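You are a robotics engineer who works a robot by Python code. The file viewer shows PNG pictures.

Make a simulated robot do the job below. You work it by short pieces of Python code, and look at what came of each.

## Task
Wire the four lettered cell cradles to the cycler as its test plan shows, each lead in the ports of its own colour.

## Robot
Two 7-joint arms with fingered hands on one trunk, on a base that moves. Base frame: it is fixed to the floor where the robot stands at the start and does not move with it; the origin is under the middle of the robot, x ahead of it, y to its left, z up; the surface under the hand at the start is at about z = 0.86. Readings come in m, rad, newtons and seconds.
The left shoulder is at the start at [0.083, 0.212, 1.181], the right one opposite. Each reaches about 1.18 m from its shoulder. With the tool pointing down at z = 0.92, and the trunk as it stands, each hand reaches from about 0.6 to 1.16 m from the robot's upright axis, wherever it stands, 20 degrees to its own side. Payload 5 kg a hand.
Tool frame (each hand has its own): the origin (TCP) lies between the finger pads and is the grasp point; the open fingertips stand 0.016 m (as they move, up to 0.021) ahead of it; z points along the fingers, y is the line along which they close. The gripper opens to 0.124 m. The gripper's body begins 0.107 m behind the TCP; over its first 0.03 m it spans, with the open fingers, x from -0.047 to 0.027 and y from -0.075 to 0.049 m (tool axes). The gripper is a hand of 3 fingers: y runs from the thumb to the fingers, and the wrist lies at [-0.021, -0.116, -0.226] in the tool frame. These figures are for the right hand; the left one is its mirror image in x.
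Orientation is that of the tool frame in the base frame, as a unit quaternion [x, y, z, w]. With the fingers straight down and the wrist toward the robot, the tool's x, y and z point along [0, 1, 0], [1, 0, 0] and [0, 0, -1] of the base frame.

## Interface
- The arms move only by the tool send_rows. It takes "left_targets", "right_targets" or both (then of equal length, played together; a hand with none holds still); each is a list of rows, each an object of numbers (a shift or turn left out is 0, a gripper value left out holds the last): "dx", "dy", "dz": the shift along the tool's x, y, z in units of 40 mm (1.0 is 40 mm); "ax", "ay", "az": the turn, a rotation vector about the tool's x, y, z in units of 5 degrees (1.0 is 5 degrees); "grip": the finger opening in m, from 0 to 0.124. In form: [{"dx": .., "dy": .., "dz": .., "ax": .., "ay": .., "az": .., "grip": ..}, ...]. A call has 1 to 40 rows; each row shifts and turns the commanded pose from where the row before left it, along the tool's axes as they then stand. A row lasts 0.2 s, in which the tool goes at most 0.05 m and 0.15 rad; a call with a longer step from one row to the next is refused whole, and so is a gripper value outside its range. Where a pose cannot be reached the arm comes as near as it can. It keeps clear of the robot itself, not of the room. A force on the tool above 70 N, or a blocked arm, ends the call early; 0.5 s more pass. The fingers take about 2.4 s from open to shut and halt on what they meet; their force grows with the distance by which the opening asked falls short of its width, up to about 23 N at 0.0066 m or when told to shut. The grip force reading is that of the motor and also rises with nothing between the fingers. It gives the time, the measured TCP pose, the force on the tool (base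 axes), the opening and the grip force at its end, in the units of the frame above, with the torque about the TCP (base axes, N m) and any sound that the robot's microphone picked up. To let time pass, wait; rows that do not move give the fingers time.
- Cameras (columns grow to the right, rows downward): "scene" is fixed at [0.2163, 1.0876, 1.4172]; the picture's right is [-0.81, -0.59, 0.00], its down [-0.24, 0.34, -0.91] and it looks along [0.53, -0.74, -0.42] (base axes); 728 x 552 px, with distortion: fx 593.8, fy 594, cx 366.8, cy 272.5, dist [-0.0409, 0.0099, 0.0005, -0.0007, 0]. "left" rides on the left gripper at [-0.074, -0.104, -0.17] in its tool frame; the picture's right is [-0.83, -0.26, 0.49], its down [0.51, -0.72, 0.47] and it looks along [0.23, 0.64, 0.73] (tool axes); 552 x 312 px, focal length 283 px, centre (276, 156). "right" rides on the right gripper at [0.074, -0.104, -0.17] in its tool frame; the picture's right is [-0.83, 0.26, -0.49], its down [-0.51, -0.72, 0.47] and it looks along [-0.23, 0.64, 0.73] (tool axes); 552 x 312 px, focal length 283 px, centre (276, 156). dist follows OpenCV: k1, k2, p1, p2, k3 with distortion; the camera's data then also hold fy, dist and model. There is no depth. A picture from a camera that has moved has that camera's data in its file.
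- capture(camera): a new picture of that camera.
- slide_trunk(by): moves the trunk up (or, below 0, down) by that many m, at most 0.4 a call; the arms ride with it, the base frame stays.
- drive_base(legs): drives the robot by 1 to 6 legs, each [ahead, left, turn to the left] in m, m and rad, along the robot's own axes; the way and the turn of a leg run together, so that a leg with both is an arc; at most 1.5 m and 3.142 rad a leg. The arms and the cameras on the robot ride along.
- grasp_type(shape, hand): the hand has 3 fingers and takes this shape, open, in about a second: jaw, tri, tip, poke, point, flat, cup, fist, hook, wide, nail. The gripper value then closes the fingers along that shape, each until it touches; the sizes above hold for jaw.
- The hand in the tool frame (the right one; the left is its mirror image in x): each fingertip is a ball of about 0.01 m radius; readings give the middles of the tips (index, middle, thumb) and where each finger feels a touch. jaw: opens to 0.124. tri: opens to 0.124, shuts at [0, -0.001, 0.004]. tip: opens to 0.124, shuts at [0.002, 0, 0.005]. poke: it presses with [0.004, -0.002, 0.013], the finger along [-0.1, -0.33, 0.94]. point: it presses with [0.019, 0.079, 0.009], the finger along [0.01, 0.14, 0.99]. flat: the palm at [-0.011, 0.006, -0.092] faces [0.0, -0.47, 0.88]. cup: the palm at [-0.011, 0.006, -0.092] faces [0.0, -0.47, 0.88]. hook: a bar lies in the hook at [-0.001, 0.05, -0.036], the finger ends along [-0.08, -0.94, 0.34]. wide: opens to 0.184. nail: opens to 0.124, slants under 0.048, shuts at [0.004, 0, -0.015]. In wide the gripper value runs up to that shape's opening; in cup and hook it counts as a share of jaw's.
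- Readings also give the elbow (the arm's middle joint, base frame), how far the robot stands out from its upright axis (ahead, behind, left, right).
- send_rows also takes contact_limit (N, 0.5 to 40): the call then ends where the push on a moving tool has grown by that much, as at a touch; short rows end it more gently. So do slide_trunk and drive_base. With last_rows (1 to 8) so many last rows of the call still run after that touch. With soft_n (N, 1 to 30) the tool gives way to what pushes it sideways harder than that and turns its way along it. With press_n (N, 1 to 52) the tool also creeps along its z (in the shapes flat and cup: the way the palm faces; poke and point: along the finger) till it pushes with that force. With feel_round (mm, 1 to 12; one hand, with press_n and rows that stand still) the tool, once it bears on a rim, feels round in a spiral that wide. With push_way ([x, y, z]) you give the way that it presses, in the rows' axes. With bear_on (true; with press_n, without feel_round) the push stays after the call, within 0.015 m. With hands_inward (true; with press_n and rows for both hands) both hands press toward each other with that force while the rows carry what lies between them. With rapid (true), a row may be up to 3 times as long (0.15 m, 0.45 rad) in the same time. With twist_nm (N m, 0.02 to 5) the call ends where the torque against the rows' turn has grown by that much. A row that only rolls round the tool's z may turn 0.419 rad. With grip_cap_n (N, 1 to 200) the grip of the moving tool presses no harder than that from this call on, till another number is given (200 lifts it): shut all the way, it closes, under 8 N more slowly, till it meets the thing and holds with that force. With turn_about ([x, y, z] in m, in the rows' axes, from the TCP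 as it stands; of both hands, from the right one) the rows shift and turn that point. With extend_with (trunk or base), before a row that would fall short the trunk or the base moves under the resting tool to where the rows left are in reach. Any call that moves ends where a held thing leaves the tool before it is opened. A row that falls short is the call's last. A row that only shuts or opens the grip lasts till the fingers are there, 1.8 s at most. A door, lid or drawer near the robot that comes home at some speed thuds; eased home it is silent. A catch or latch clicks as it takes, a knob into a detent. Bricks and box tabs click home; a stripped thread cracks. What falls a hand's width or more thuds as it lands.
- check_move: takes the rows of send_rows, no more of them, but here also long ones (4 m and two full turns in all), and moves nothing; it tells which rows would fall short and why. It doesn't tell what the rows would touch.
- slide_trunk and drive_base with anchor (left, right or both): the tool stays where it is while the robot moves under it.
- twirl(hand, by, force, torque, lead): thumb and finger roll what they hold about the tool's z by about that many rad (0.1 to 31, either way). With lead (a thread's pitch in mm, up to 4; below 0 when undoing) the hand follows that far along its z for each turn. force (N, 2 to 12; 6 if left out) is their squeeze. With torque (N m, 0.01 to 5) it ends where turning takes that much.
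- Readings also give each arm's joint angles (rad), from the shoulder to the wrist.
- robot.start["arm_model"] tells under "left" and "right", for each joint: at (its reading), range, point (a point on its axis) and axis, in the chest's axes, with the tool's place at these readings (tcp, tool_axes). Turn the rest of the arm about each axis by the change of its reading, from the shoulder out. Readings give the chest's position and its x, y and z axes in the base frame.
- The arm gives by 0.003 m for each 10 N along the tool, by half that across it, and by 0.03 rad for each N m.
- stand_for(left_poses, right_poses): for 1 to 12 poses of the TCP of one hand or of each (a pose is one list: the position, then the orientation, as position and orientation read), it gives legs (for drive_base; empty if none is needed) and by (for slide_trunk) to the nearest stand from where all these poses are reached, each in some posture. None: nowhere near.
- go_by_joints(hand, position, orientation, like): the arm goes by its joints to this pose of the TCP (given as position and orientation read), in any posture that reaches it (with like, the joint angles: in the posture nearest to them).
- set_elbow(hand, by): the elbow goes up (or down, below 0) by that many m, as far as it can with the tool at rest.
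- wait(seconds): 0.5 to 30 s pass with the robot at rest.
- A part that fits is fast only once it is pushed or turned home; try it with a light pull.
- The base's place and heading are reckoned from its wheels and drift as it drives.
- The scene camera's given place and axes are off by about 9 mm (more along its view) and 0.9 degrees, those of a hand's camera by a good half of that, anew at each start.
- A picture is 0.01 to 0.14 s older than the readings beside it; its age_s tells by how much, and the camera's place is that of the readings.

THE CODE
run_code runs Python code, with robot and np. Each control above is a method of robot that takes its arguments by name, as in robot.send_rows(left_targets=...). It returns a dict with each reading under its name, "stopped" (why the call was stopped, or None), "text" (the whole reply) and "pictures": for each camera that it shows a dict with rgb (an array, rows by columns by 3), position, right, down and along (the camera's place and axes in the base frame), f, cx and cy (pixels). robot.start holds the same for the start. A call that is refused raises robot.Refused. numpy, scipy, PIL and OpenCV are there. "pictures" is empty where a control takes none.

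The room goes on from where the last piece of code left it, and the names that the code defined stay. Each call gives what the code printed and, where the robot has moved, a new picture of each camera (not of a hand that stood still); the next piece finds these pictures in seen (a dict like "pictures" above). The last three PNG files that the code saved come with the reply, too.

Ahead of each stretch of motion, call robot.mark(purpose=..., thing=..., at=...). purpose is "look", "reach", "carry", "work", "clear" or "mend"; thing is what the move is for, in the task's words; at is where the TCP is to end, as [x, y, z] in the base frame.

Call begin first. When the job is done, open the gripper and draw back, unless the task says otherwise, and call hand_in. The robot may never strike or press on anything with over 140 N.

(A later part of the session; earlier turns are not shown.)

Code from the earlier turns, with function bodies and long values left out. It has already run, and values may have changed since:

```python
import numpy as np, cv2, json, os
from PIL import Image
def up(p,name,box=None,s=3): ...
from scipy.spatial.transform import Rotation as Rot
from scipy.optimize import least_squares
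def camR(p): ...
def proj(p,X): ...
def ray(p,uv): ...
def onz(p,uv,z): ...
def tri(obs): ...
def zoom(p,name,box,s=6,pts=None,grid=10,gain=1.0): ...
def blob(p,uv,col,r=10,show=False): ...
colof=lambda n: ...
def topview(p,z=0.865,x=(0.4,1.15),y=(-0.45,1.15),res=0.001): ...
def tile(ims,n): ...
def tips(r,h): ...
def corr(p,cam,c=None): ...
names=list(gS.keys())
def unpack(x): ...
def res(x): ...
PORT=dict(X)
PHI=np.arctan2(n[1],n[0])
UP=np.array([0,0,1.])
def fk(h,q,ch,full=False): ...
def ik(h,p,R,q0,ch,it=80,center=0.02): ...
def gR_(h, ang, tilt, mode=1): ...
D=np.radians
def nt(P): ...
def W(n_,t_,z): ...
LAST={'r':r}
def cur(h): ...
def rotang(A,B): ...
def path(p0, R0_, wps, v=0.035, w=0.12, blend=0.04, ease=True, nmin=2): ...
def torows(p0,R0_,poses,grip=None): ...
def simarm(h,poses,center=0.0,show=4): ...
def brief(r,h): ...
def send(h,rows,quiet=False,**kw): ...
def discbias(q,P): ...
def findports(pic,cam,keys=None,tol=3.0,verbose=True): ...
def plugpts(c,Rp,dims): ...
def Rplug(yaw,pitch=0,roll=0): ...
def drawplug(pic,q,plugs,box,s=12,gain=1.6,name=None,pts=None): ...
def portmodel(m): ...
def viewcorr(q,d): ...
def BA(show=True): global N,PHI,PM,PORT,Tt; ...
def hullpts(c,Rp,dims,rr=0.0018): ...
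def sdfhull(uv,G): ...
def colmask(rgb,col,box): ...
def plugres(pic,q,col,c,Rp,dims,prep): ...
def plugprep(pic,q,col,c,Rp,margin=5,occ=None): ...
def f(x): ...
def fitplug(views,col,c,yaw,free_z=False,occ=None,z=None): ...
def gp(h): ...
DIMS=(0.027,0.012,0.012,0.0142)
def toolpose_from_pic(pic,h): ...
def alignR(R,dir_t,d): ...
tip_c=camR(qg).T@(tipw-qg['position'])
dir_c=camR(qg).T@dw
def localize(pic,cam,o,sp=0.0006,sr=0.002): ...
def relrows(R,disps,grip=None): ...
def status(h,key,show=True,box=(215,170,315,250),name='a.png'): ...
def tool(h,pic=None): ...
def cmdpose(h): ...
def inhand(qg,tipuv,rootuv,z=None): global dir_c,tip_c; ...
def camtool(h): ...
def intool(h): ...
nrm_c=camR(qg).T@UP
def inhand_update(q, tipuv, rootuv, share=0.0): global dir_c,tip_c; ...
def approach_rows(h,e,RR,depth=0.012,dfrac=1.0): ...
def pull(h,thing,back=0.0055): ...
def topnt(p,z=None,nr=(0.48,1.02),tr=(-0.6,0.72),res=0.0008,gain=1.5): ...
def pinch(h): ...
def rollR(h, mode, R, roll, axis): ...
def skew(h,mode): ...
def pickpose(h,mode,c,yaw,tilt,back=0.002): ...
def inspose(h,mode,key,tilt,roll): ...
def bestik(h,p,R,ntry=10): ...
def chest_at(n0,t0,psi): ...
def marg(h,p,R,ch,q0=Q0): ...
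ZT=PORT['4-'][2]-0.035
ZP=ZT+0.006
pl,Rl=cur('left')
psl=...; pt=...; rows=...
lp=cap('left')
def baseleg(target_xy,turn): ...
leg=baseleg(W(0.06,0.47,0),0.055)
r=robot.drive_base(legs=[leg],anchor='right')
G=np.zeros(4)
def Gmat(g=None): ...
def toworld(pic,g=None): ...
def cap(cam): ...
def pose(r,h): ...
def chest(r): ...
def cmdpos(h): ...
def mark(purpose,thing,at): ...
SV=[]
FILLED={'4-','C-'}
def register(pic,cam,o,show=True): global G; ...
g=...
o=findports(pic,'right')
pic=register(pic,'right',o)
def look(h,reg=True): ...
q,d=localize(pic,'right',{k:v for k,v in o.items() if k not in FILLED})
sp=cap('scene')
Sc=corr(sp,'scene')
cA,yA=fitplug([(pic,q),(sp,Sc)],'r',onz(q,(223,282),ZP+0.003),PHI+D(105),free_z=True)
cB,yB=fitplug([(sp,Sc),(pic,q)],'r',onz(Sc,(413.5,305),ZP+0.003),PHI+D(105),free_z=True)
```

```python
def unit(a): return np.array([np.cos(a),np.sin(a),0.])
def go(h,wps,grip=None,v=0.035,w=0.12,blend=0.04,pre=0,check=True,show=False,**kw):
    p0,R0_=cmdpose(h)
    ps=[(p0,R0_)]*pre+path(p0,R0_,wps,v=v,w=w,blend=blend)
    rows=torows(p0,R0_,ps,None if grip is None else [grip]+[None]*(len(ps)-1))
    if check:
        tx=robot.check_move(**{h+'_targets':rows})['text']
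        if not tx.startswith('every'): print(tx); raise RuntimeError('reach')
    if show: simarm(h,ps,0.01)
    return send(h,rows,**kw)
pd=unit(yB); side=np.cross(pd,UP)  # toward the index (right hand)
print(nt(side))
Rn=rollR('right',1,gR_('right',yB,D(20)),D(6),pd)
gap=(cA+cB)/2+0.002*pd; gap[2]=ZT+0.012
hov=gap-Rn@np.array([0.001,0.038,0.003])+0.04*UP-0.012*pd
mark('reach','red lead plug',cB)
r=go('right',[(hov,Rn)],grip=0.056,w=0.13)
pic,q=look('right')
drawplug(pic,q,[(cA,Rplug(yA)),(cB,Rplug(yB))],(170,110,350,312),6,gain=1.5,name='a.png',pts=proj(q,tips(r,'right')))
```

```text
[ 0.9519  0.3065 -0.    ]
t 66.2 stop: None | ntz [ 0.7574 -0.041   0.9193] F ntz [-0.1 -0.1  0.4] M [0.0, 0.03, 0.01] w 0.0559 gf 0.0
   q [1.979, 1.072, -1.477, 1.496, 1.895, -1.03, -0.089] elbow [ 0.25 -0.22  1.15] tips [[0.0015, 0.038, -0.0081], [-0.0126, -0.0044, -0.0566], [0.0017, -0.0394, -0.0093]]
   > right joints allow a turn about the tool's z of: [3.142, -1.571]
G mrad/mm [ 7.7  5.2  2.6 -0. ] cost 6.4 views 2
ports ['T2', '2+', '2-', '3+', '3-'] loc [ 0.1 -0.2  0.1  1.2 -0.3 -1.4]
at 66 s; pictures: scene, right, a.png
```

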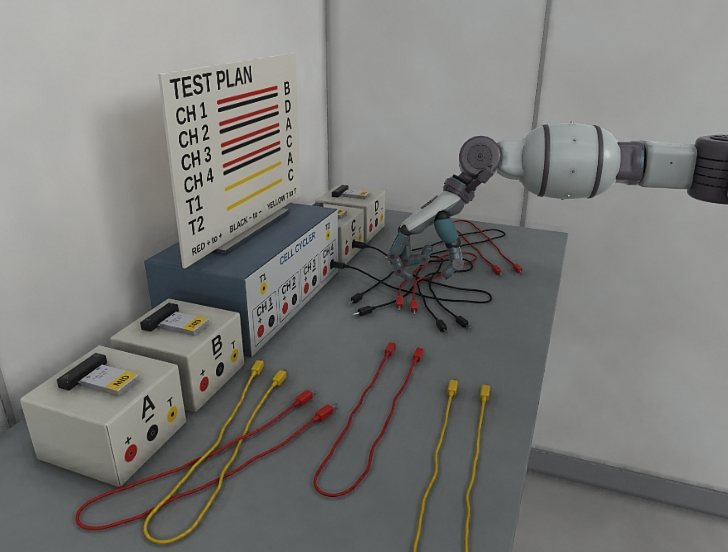

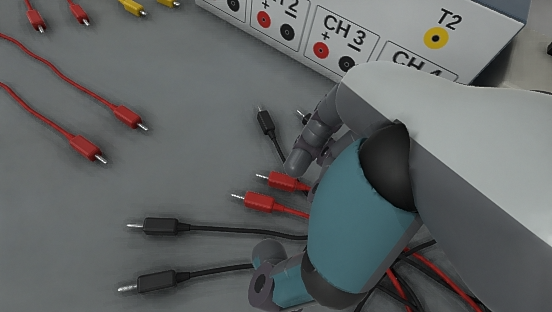

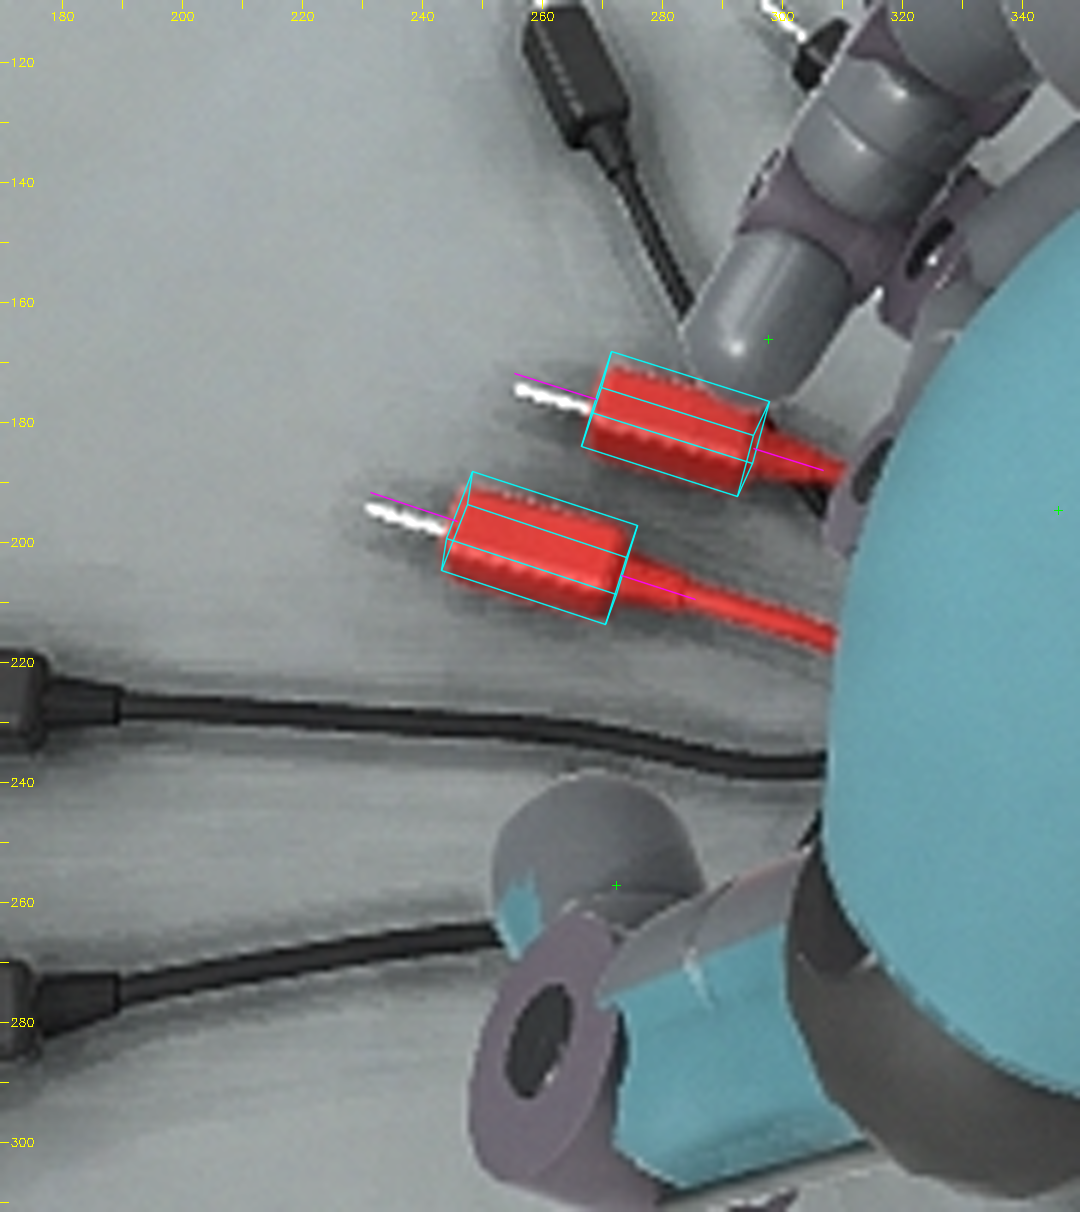

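```python
def fit6(views,col,c,yaw,pitch=0.0,roll=0.0,tipuv=None,sz=0.004,spitch=D(10),sroll=D(10),occ=None,zprior=None):
    x=np.r_[c,yaw/50,pitch/50,roll/50]; z0=c[2] if zprior is None else zprior
    for margin in (5,3):
        preps=[plugprep(p_,q_,col,x[:3],Rplug(*(x[3:]*50)),margin,occ if i==0 else None) for i,(p_,q_) in enumerate(views)]
        def f(y):
            Rp=Rplug(*(y[3:]*50))
            out=[plugres(p_,q_,col,y[:3],Rp,DIMS,pr) for (p_,q_),pr in zip(views,preps)]
            out.append([0.3*(y[2]-z0)/sz,0.3*(y[4]*50-pitch)/spitch,0.3*(y[5]*50-roll)/sroll])
            if tipuv:
                for i,uv in tipuv.items(): out.append(1.0*(proj(views[i][1],y[:3]+Rp[:,0]*(DIMS[0]/2+DIMS[3]))[0]-uv))
            return np.concatenate(out)
        s=least_squares(f,x,x_scale=0.001,max_nfev=25); x=s.x
    Rp=Rplug(*(x[3:]*50))
    print('plug ntz',nt(x[:3]).round(4),'h mm',round((x[2]-ZT)*1000,1),'yaw/pitch/roll',np.degrees([x[3]*50-PHI,x[4]*50,x[5]*50]).round(1),'tip h',round((x[2]+Rp[2,0]*0.0277-ZT)*1000,1),'cost',round(s.cost,1))
    return x[:3],x[3]*50,x[4]*50,x[5]*50
picW=SV[0][1];picW=toworld(picW);qW,_=localize(picW,'right',SV[0][2])
fA=fit6([(pic,q),(picW,qW),(sp,Sc)],'r',cA,yA,D(-8),tipuv={0:(255.3,174),1:(203.3,310.5)})
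fB=fit6([(pic,q),(picW,qW),(sp,Sc)],'r',cB,yB,D(-8),tipuv={0:(230.3,194)})
cA,cB,yB=fA[0],fB[0],fB[1]
pd=unit(yB); side=np.cross(pd,UP)
Rn=rollR('right',1,gR_('right',yB,D(20)),D(6),pd)
gap=(cA+cB)/2+0.003*pd; gap[2]=ZT+0.012
tg=gap-Rn@np.array([0.001,0.055,0.0])
r=go('right',[(tg+0.018*UP,Rn)],grip=0.09,v=0.008)
print(nt(tips(r,'right')[0]-gap),nt(tips(r,'right')[2]))
```

```text
plug ntz [ 0.8051 -0.02    0.8692] h mm 7.9 yaw/pitch/roll [107.9  -5.8  10.1] tip h 5.1 cost 24.0
plug ntz [ 0.7731 -0.0147  0.8697] h mm 8.4 yaw/pitch/roll [108.6  -5.5   4.4] tip h 5.8 cost 8.5
t 67.7 stop: None | ntz [ 0.7356 -0.0322  0.8964] F ntz [0.2 0.3 0.1] M [-0.01, 0.02, 0.03] w 0.09 gf 0.0
   q [1.967, 1.103, -1.508, 1.552, 1.902, -0.995, -0.094] elbow [ 0.23 -0.22  1.15] tips [[0.0005, 0.0549, 0.005], [-0.0126, -0.0044, -0.0566], [0.0005, -0.056, 0.0036]]
   > right joints allow a turn about the tool's z of: [3.316, -1.745]
[-0.0021  0.0017  0.0125] [ 0.682  -0.0486  0.8994]
at 68 s; pictures: scene, right
```

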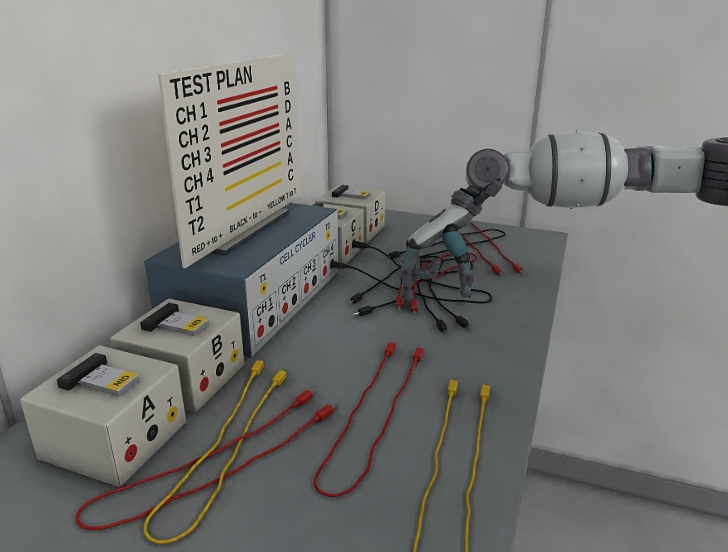

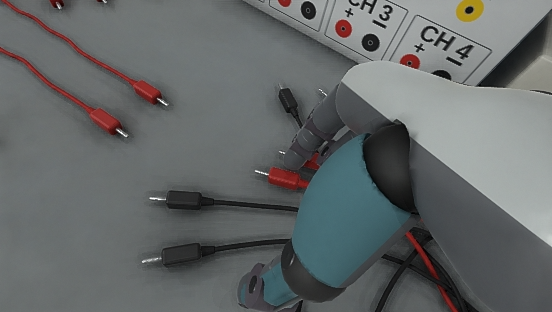

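```python
p0,R0_=cmdpose('right'); gap[2]=ZT+0.0135
a=p0+(gap-tips(LAST['r'],'right')[0]); b=a+0.032*side
def pickR(h,yaw,tilt): return gR_(h,yaw+skew(h,1),tilt)
Rg=pickR('right',yB,D(20)); tgt=cB-0.002*pd-Rg@pinch('right')
ps1=path(p0,R0_,[(a,R0_),(b,R0_)],v=0.008,blend=0.006)
hv=tgt+0.03*UP-0.008*pd
ps2=path(b,R0_,[(b+0.012*UP-0.002*side,R0_),(hv,Rg)],v=0.006,blend=0.006)
print(len(ps1),len(ps2),nt(b),nt(hv))
rows=torows(p0,R0_,ps1+ps2,[None]*(len(ps1)+2)+[0.02]+[None]*(len(ps2)-3))
mark('reach','red lead plug',tgt)
r=send('right',rows)
pic,q=look('right')
drawplug(pic,q,[(cB,Rplug(*fB[1:]))],(170,110,350,312),6,gain=1.5,name='a.png',pts=proj(q,tips(r,'right')))
sp=cap('scene');zoom(sp,'b.png',(340,240,480,340),10,gain=1.5)
```

```text
8 7 [ 0.7686 -0.0249  0.8855] [ 0.7784 -0.0243  0.8867]
t 71.2 stop: None | ntz [ 0.7774 -0.0236  0.887 ] F ntz [-0.3  0.4 -0.5] M [-0.01, 0.0, -0.01] w 0.0268 gf 0.1
   q [1.937, 1.082, -1.51, 1.552, 1.833, -0.82, 0.012] elbow [ 0.24 -0.22  1.14] tips [[0.0048, 0.0211, -0.0154], [-0.0126, -0.0044, -0.0566], [0.003, -0.0228, -0.0165]]
   > right joints allow a turn about the tool's z of: [3.316, -2.618]
G mrad/mm [7.  5.3 3.3 0.1] cost 8.2 views 3
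ports ['T2', '2+', '2-', '3+', '3-'] loc [ 0.2  0.1  0.1  2.1 -0.6 -0.5]
at 71 s; pictures: scene, right, a.png, b.png
```

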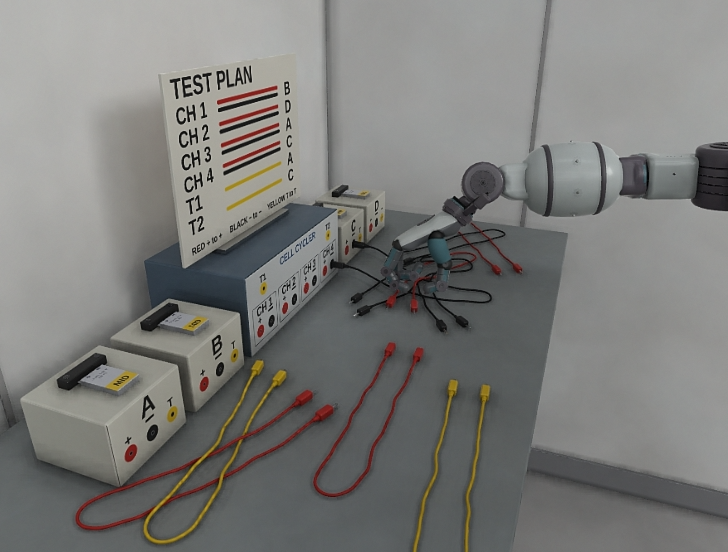

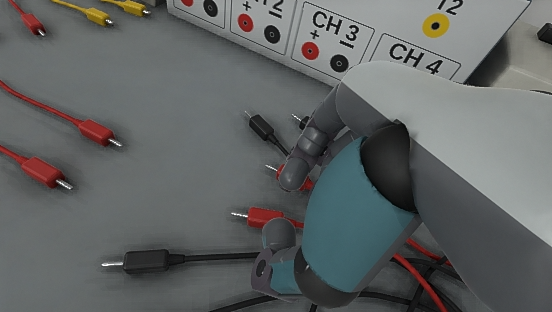

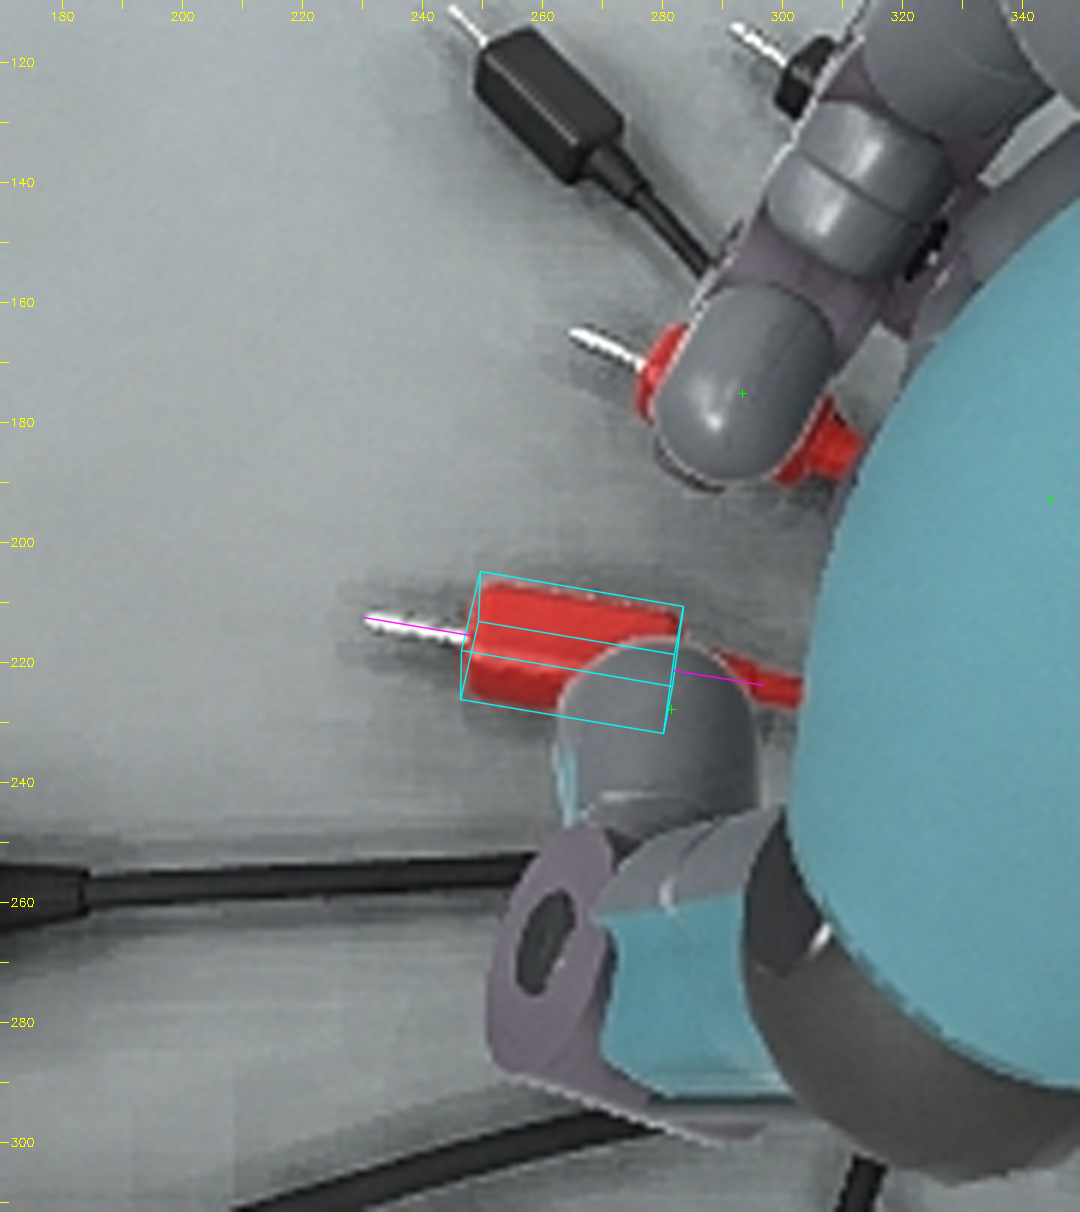

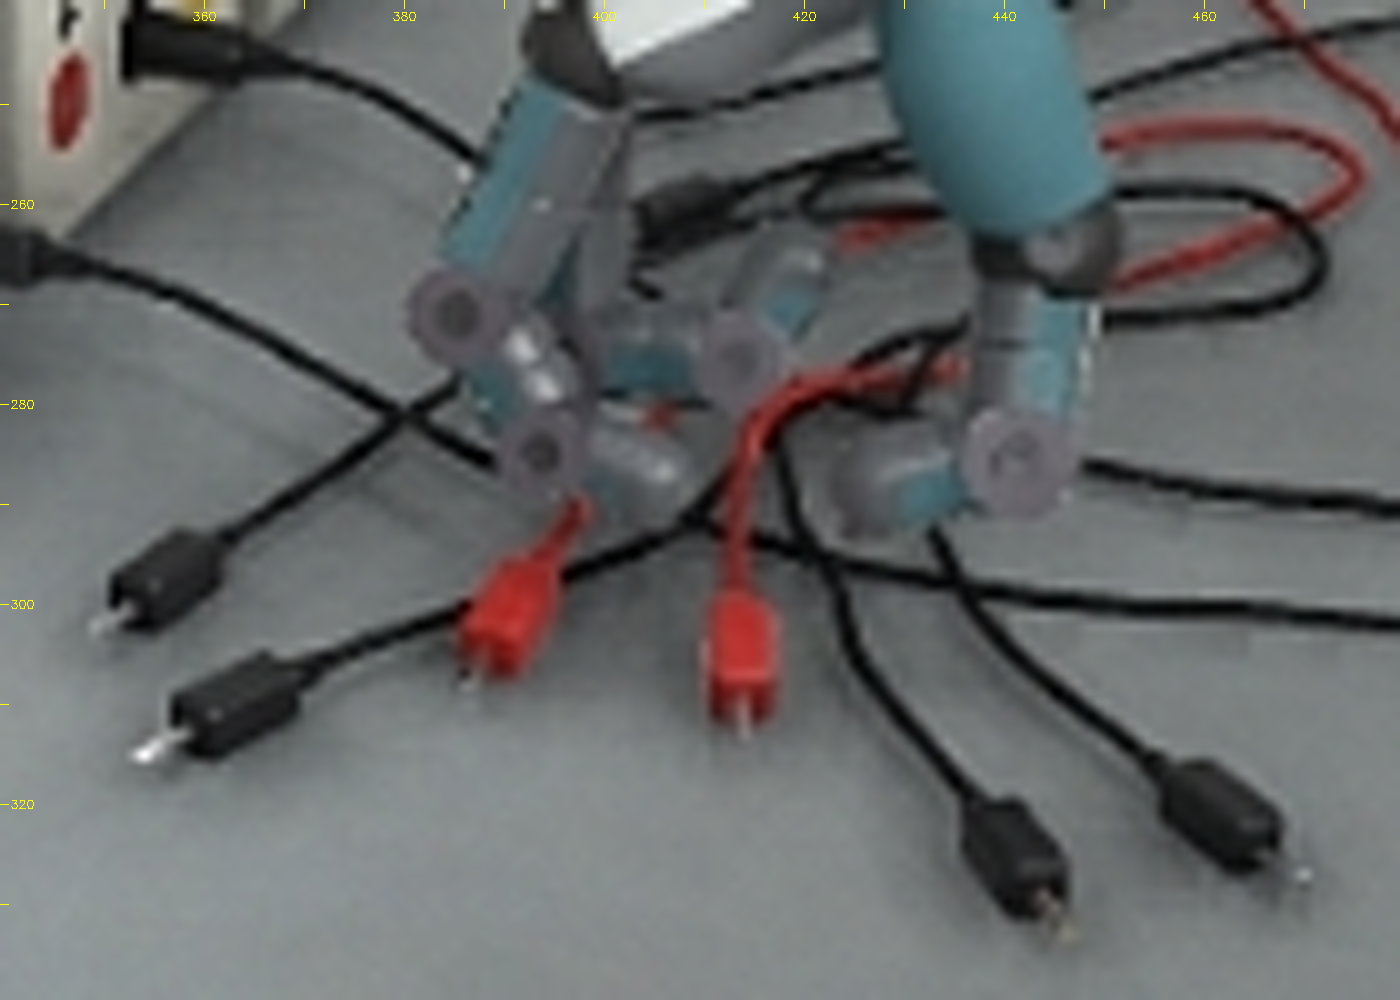

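```python
pp,RR=tool('right',pic); Sc=corr(sp,'scene')
def onplane_tool(cam,uv,x):
    dr=RR.T@ray(cam,uv); c0=RR.T@(cam['position']-pp); return c0+dr*(x-c0[0])/dr[0]
for nm,uv,x in [('idx ball',(403.5,287.3),0.005),('idx DIP',(393.7,285),0.017),('idx PIP',(385.5,271.2),0.019),('thumb ball',(428.5,287.5),0.003),('thumb IP',(441.5,285.8),0.016),('thumb MP',(446.5,264.5),0.018),('mid DIP',(413.5,275),-0.001),('mid PIP',(397.5,275.5),-0.002),('mid tip',(418,267),-0.0126)]:
    print(nm,(onplane_tool(Sc,uv,x)*1000).round(1))
print(proj(Sc,tips(LAST['r'],'right')))
fA=fit6([(sp,Sc),(pic,q)],'r',onz(Sc,(390.5,301.5),ZT+0.009),PHI+D(90),D(-8),tipuv={1:(264.5,164.7)},occ=None)
fB=fit6([(sp,Sc)],'r',fB[0],fB[1],fB[2],sz=0.001)
cA=fA[0]
print('A rel B: along',(cA-cB)@pd,'side',(cA-cB)@side)
for uv in [(200,257),(230,255.5),(255,254.5)]:
    P=onz(q,uv,ZT+0.004); print('cord',((P-cB)@pd).round(4),((P-cB)@side).round(4))
for uv in [(424,303),(421,295),(418,285)]:
    P=onz(Sc,uv,ZT+0.005); print('cord S',((P-cB)@pd).round(4),((P-cB)@side).round(4))
```

```text
idx ball [  5.   20.7 -16.1]
idx DIP [ 17.   39.2 -20.5]
idx PIP [ 19.   56.6 -46.5]
thumb ball [  3.  -28.1 -18.9]
thumb IP [ 16.  -53.2 -25.3]
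thumb MP [ 18.  -60.  -67.1]
mid DIP [ -1.    2.9 -41.1]
mid PIP [ -2.   34.5 -37.9]
mid tip [-12.6  -4.3 -56.6]
[[402.6861 287.0105]
 [417.4752 266.4164]
 [425.1276 287.9387]]
plug ntz [ 0.8213 -0.0163  0.8695] h mm 8.2 yaw/pitch/roll [ 87.8  -8.  -38.4] tip h 4.3 cost 202.9
plug ntz [ 0.774  -0.0172  0.8697] h mm 8.4 yaw/pitch/roll [107.8  -9.8  -2. ] tip h 3.7 cost 1.5
A rel B: along -0.016903478398503462 side 0.04509510653493965
cord 0.0398 -0.0376
cord 0.0195 -0.0323
cord 0.0019 -0.0279
cord S -0.018 -0.0215
cord S -0.0533 -0.0173
cord S -0.1002 -0.0134
at 71 s; pictures: none, as the robot has not moved
```

```python
cB=np.array([*cB[:2],ZT+0.008])
Rg=gR_('right',yB+D(2),D(17)); tgt=cB-0.0015*pd-0.001*side-Rg@pinch('right')-0.0005*UP
p0,R0_=cmdpose('right')
ps=path(p0,R0_,[(tgt+0.014*UP,Rg),(tgt,Rg)],v=0.006,blend=0.008,ease=False)
r=send('right',torows(p0,R0_,ps,[0.018]+[None]*(len(ps)-1))+[{},{}],contact_limit=5)
pic,q=look('right');pp,RR=tool('right',pic);print(nt(pp-tgt),nt(cmdpos('right')-tgt))
drawplug(pic,q,[(cB,Rplug(yB,D(-6)))],(215,140,335,280),9,gain=1.7,name='a.png',pts=proj(q,tips(r,'right')))
sp=cap('scene');zoom(sp,'b.png',(370,260,460,335),14,gain=1.6)
```

```text
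t 73.5 stop: stopped in row 7 (right hand): the force on the tool changed by as much as was asked; the commanded pose now lies on the row's line, as far along as the tool got | ntz [ 0.7766 -0.0162  0.8618] F ntz [1.1 0.5 1.3] M [0.01, -0.06, -0.02] w 0.0181 gf 0.1
   q [1.89, 1.049, -1.48, 1.515, 1.868, -0.852, -0.18] elbow [ 0.26 -0.21  1.12] tips [[0.0061, 0.0192, -0.014], [-0.0126, -0.0044, -0.0566], [0.0028, -0.02, -0.0171]]
   > right_touch: [[-0.0017, 0.0422, -0.0156], -, -]
   > right joints allow a turn about the tool's z of: [3.316, -2.443]
   > stopped in row 7 (right hand): the force on the tool changed by as much as was asked; the commanded pose now lies on the row's line, as far along as the tool got
G mrad/mm [6.7 5.3 3.7 0.1] cost 9.1 views 4
ports ['T2', '2-', '3+'] loc [ 0.2  0.2 -0.1  1.5  0.3 -0.1]
[0.0011 0.0002 0.0065] [ 0.0027 -0.0005  0.0063]
at 74 s; pictures: scene, right, a.png, b.png
```

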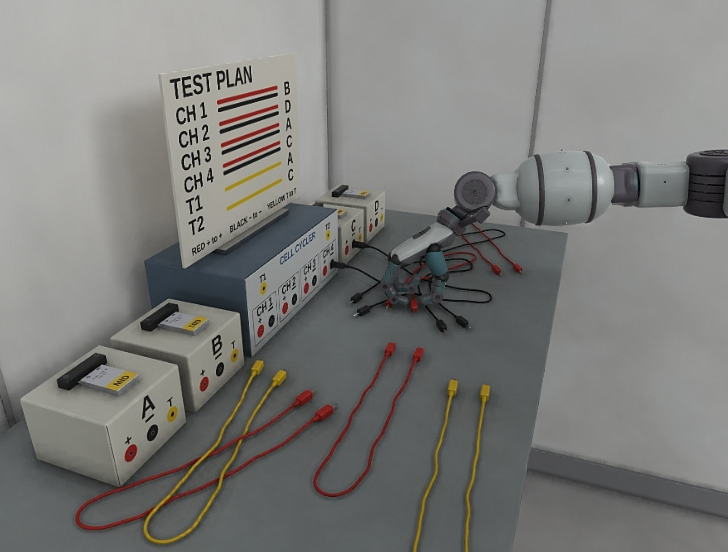

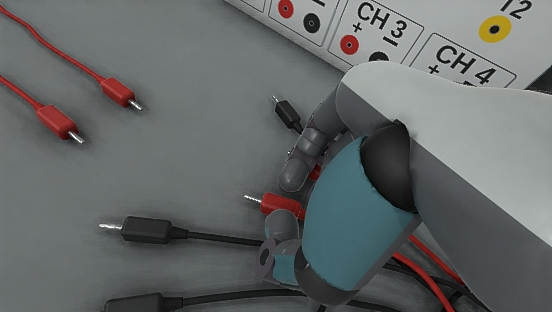

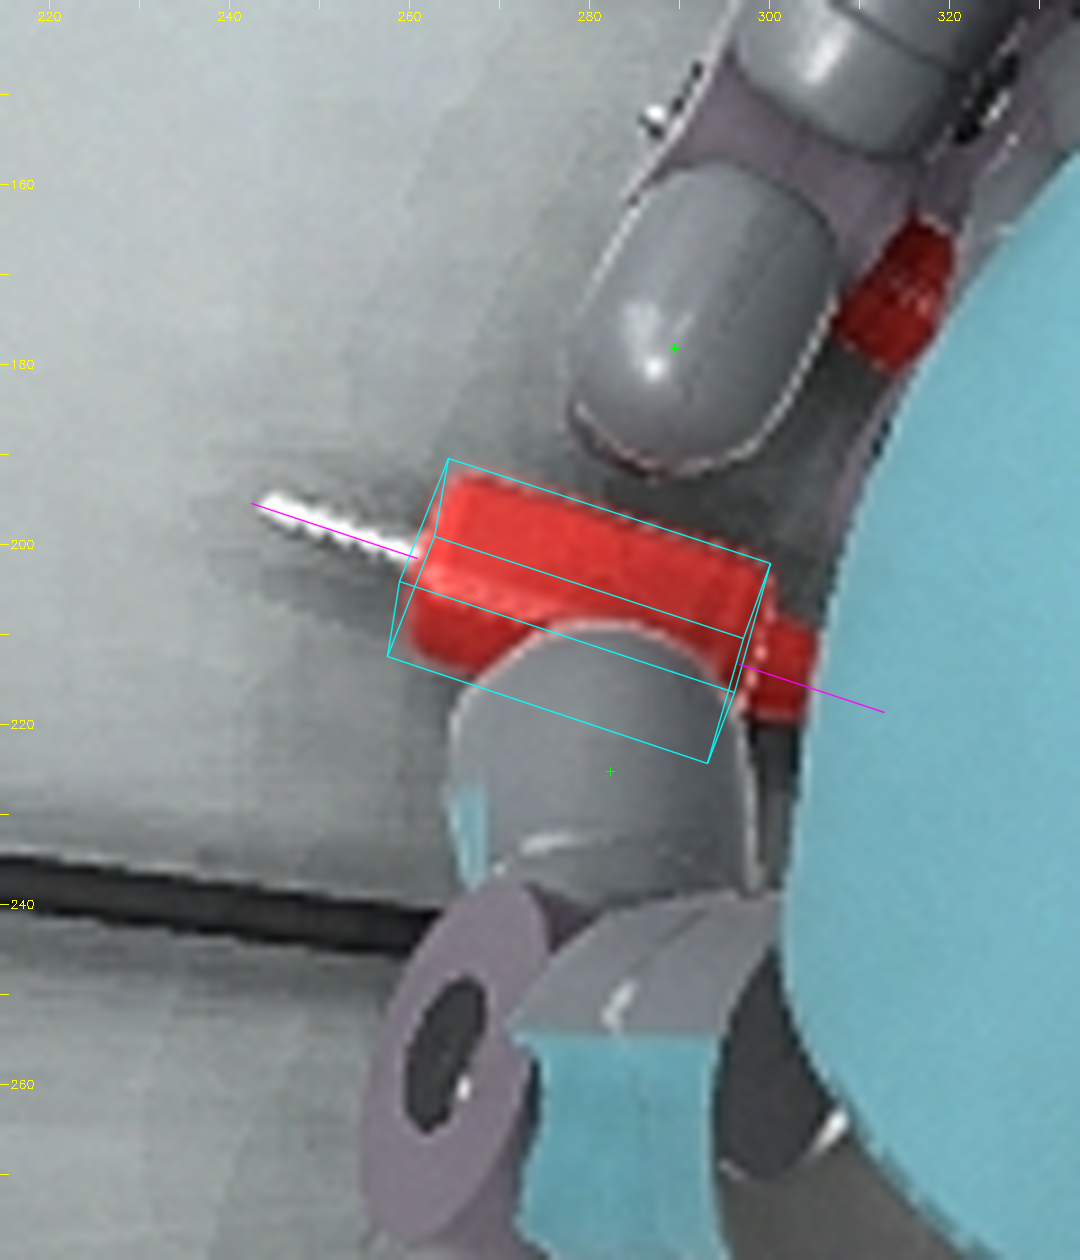

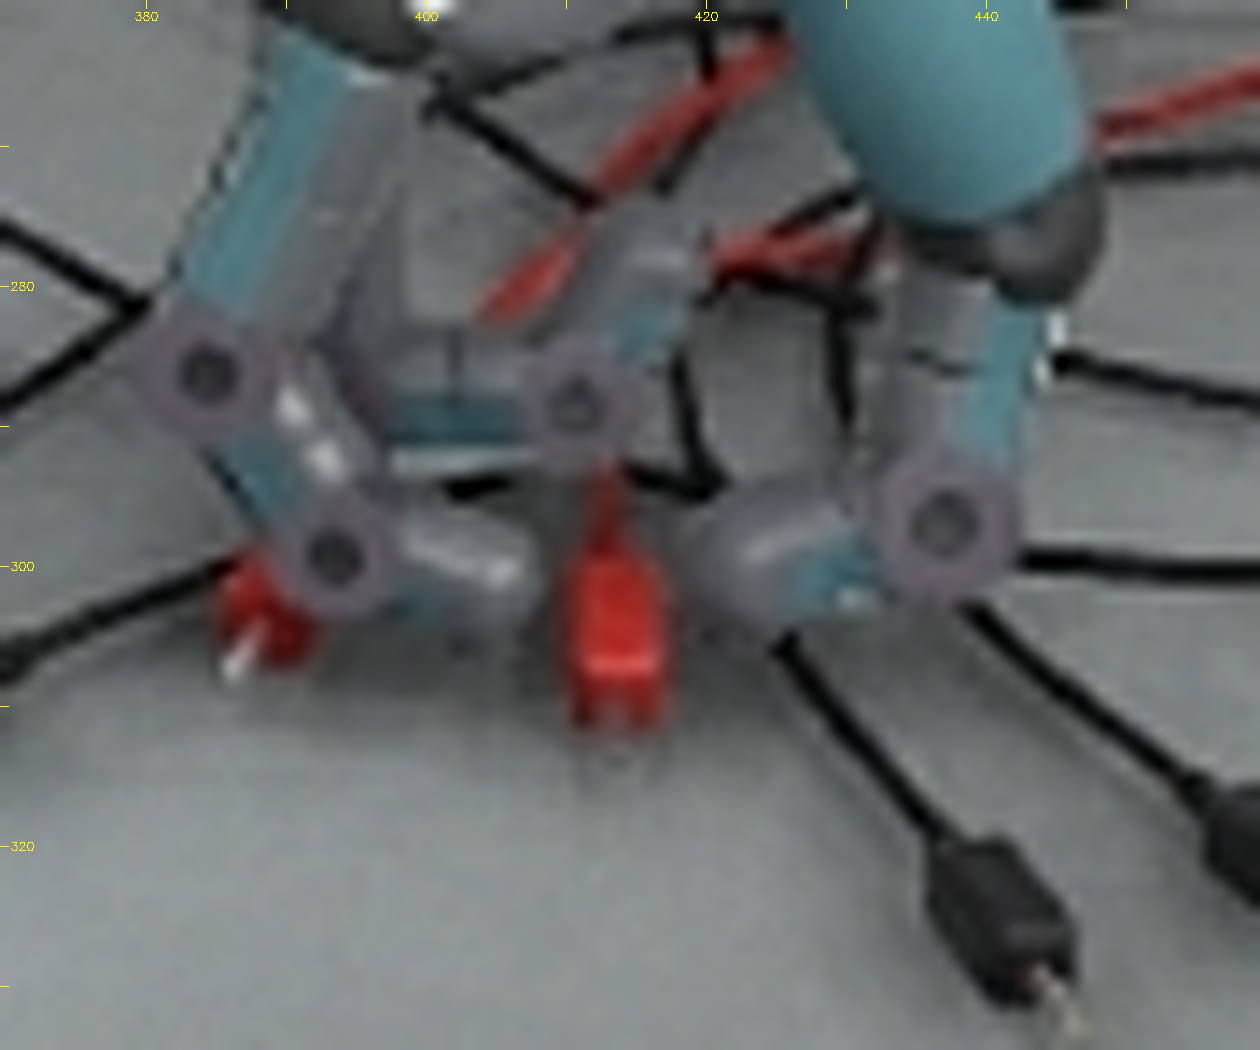

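```python
d1=-0.004*side-0.001*UP; d2=-0.002*side-0.003*UP; d3=-0.0025*UP
r=send('right',relrows(RR,[d1,d2,d3,0*UP,0*UP]),contact_limit=6)
pic,q=look('right',False);pp,RR=tool('right',pic);print(nt(pp-tgt),nt(cmdpos('right')-tgt))
if (pp-tgt)[2]<0.0025:
    r=send('right',[{'grip':0.0},{}],grip_cap_n=15)
    pic,q=look('right',False);pp,RR=tool('right',pic);print(nt(pp-tgt))
drawplug(pic,q,[],(215,140,335,280),9,gain=1.7,name='a.png',pts=proj(q,tips(r,'right')))
sp=cap('scene');zoom(sp,'b.png',(370,260,460,335),14,gain=1.6)
```

```text
t 75.7 stop: None | ntz [ 0.7708 -0.0195  0.8571] F ntz [-1.7 -0.2  5.8] M [-0.07, 0.07, 0.0] w 0.0181 gf 0.0
   q [1.88, 1.058, -1.478, 1.522, 1.866, -0.848, -0.183] elbow [ 0.25 -0.22  1.12] tips [[0.0061, 0.0192, -0.014], [-0.0126, -0.0044, -0.0566], [0.0028, -0.02, -0.0171]]
   > left_mean force: [0.15, 0.04, 0.2]
   > right_mean force: [-0.75, -0.45, 4.81]
   > right joints allow a turn about the tool's z of: [3.316, -2.443]
ports ['T2', '2-', '3+'] loc [-0.1  0.1 -0.4  0.5  1.5  0.2]
[-0.0038 -0.002   0.0011] [-0.0031 -0.0025 -0.0007]
t 77.2 stop: None | ntz [ 0.7705 -0.0203  0.8562] F ntz [-3.7 -2.   5.1] M [-0.05, 0.05, 0.0] w 0.0075 gf 14.2
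   q [1.88, 1.059, -1.478, 1.524, 1.866, -0.848, -0.185] elbow [ 0.25 -0.22  1.12] tips [[0.0066, 0.0108, -0.0148], [-0.0133, -0.0042, -0.0659], [0.0039, -0.0168, -0.0173]]
   > left_mean force: [-0.23, 0.33, 0.08]
   > right_mean force: [-2.05, -1.59, 4.76]
   > right_touch: [[0.0047, 0.0052, -0.0116], -, [0.004, -0.0091, -0.0151]]
   > right joints allow a turn about the tool's z of: [3.316, -2.443]
ports ['T2', '2-', '3+'] loc [-0.   0.2 -0.4  1.4  2.   0.2]
[-0.0048 -0.003   0.0008]
at 77 s; pictures: scene, right, a.png, b.png
```

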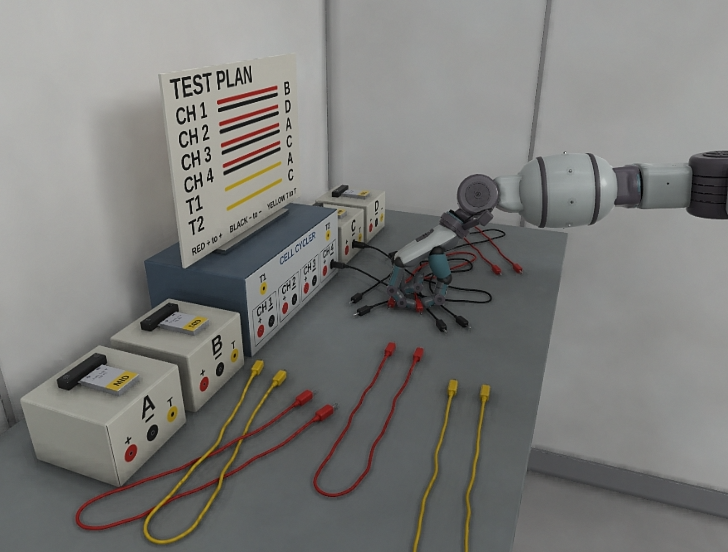

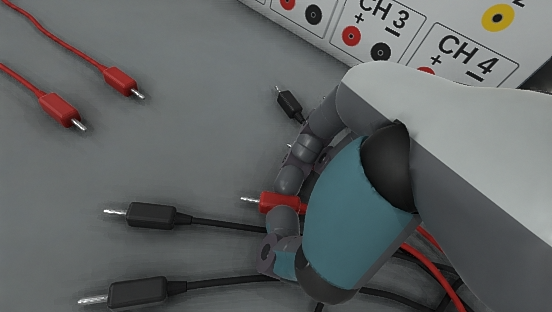

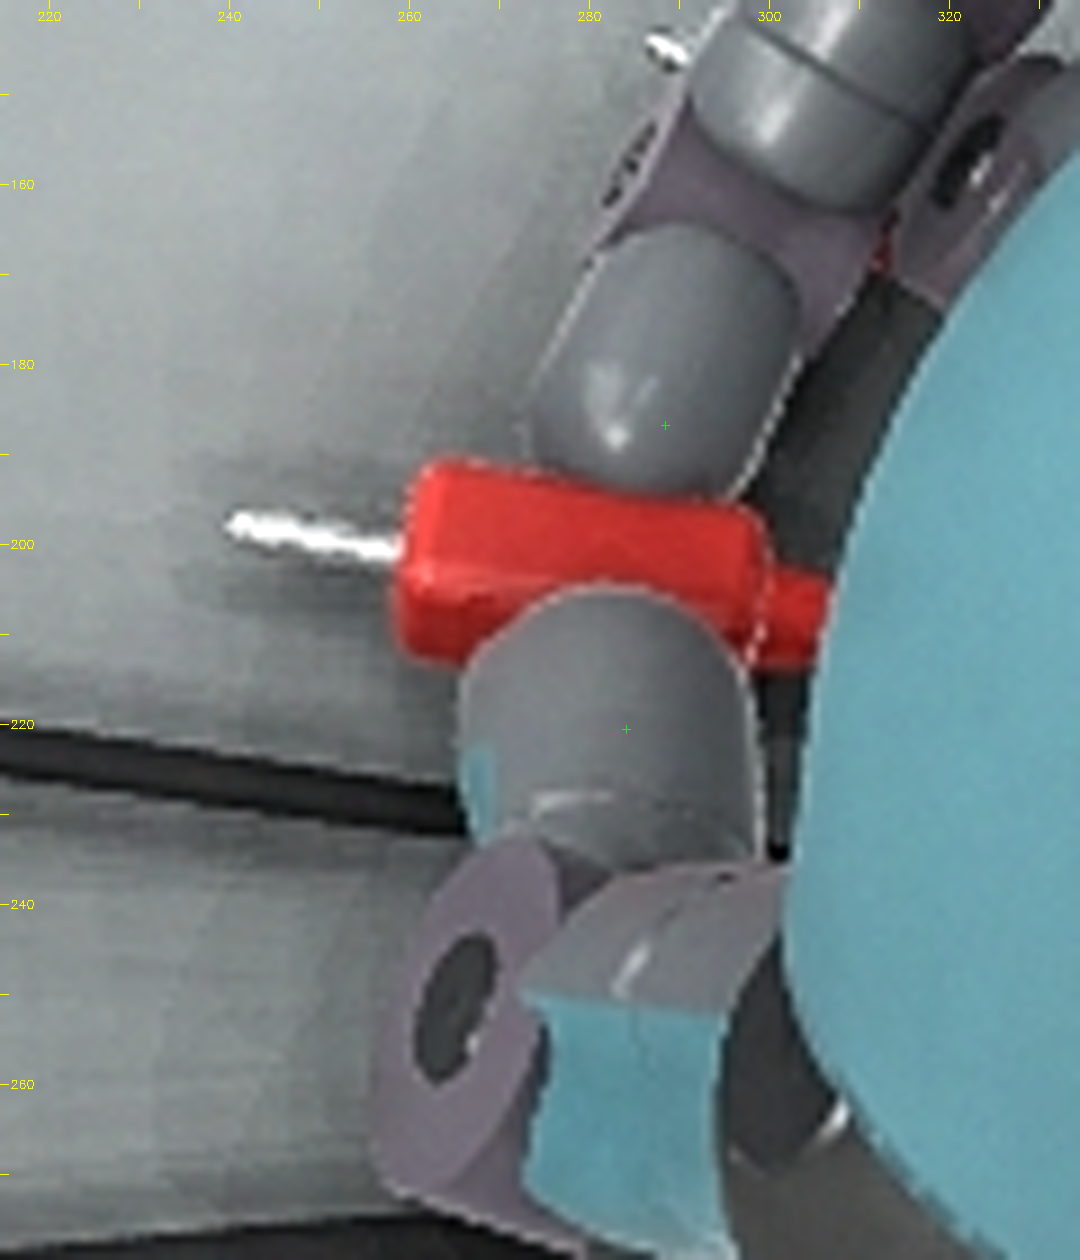

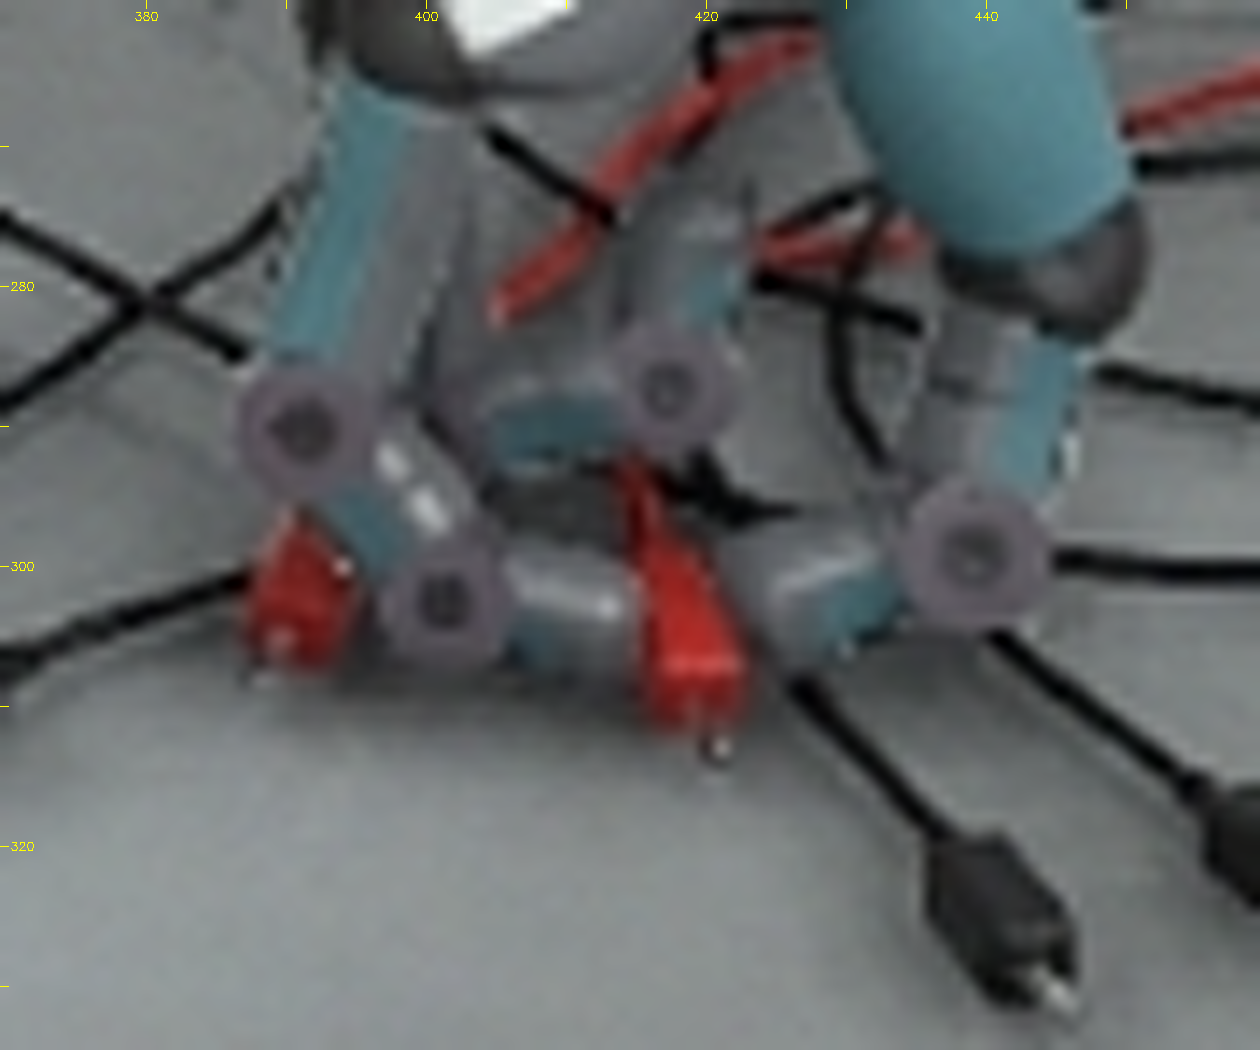

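```python
def handocc(h):
    U,V=np.meshgrid(np.arange(552),np.arange(312))
    if h=='left': U=552-U+LOFF[0]; V=V+LOFF[1]
    return (np.hypot(U-282.5,V-221)<20)|(U>302+(210-V)*0.3)|((V>219)&(U>260))|(np.hypot(U-287,V-182)<13.5)
LOFF=[0,0]
def sethand(h,q,c,Rp):
    global tip_c,dir_c,nrm_c
    tipw=c+Rp[:,0]*(DIMS[0]/2+DIMS[3]); Rq=camR(q)
    tip_c=Rq.T@(tipw-q['position']); dir_c=Rq.T@Rp[:,0]
    u=UP-Rp[:,0]*Rp[2,0]; nrm_c=Rq.T@(u/np.linalg.norm(u))
    tt,dt=intool(h); print('in tool: tip',(tt*1000).round(1),'dir',dt.round(3),'eff tilt',np.degrees(np.arcsin(dt[2])).round(1),'body centre',((tt-dt*(DIMS[0]/2+DIMS[3]))*1000).round(1))
Sc=corr(sp,'scene')
c0=pp+RR@pinch('right')+0.002*pd
f=fit6([(pic,q),(sp,Sc)],'r',c0,yB+D(9),D(-5),tipuv={0:(239.5,197.2),1:(420.8,313.3)},occ=handocc('right'))
sethand('right',q,f[0],Rplug(*f[1:]))
f1=fit6([(pic,q)],'r',c0,yB+D(9),D(-5),tipuv={0:(239.5,197.2)},occ=handocc('right'),sz=0.001)
drawplug(pic,q,[(f[0],Rplug(*f[1:]))],(230,175,320,235),14,gain=1.7,name='a.png')
```

```text
plug ntz [ 0.7641 -0.0174  0.8715] h mm 10.3 yaw/pitch/roll [117.1  -9.8   1.3] tip h 5.5 cost 5.8
in tool: tip [32.8 -8.1 -1.2] dir [ 0.886 -0.119  0.448] eff tilt 26.6 body centre [  8.2  -4.7 -13.7]
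plug ntz [ 0.764  -0.0175  0.8719] h mm 10.6 yaw/pitch/roll [122.4  -0.8  -1.2] tip h 10.2 cost 2.3
at 77 s; pictures: a.png
```

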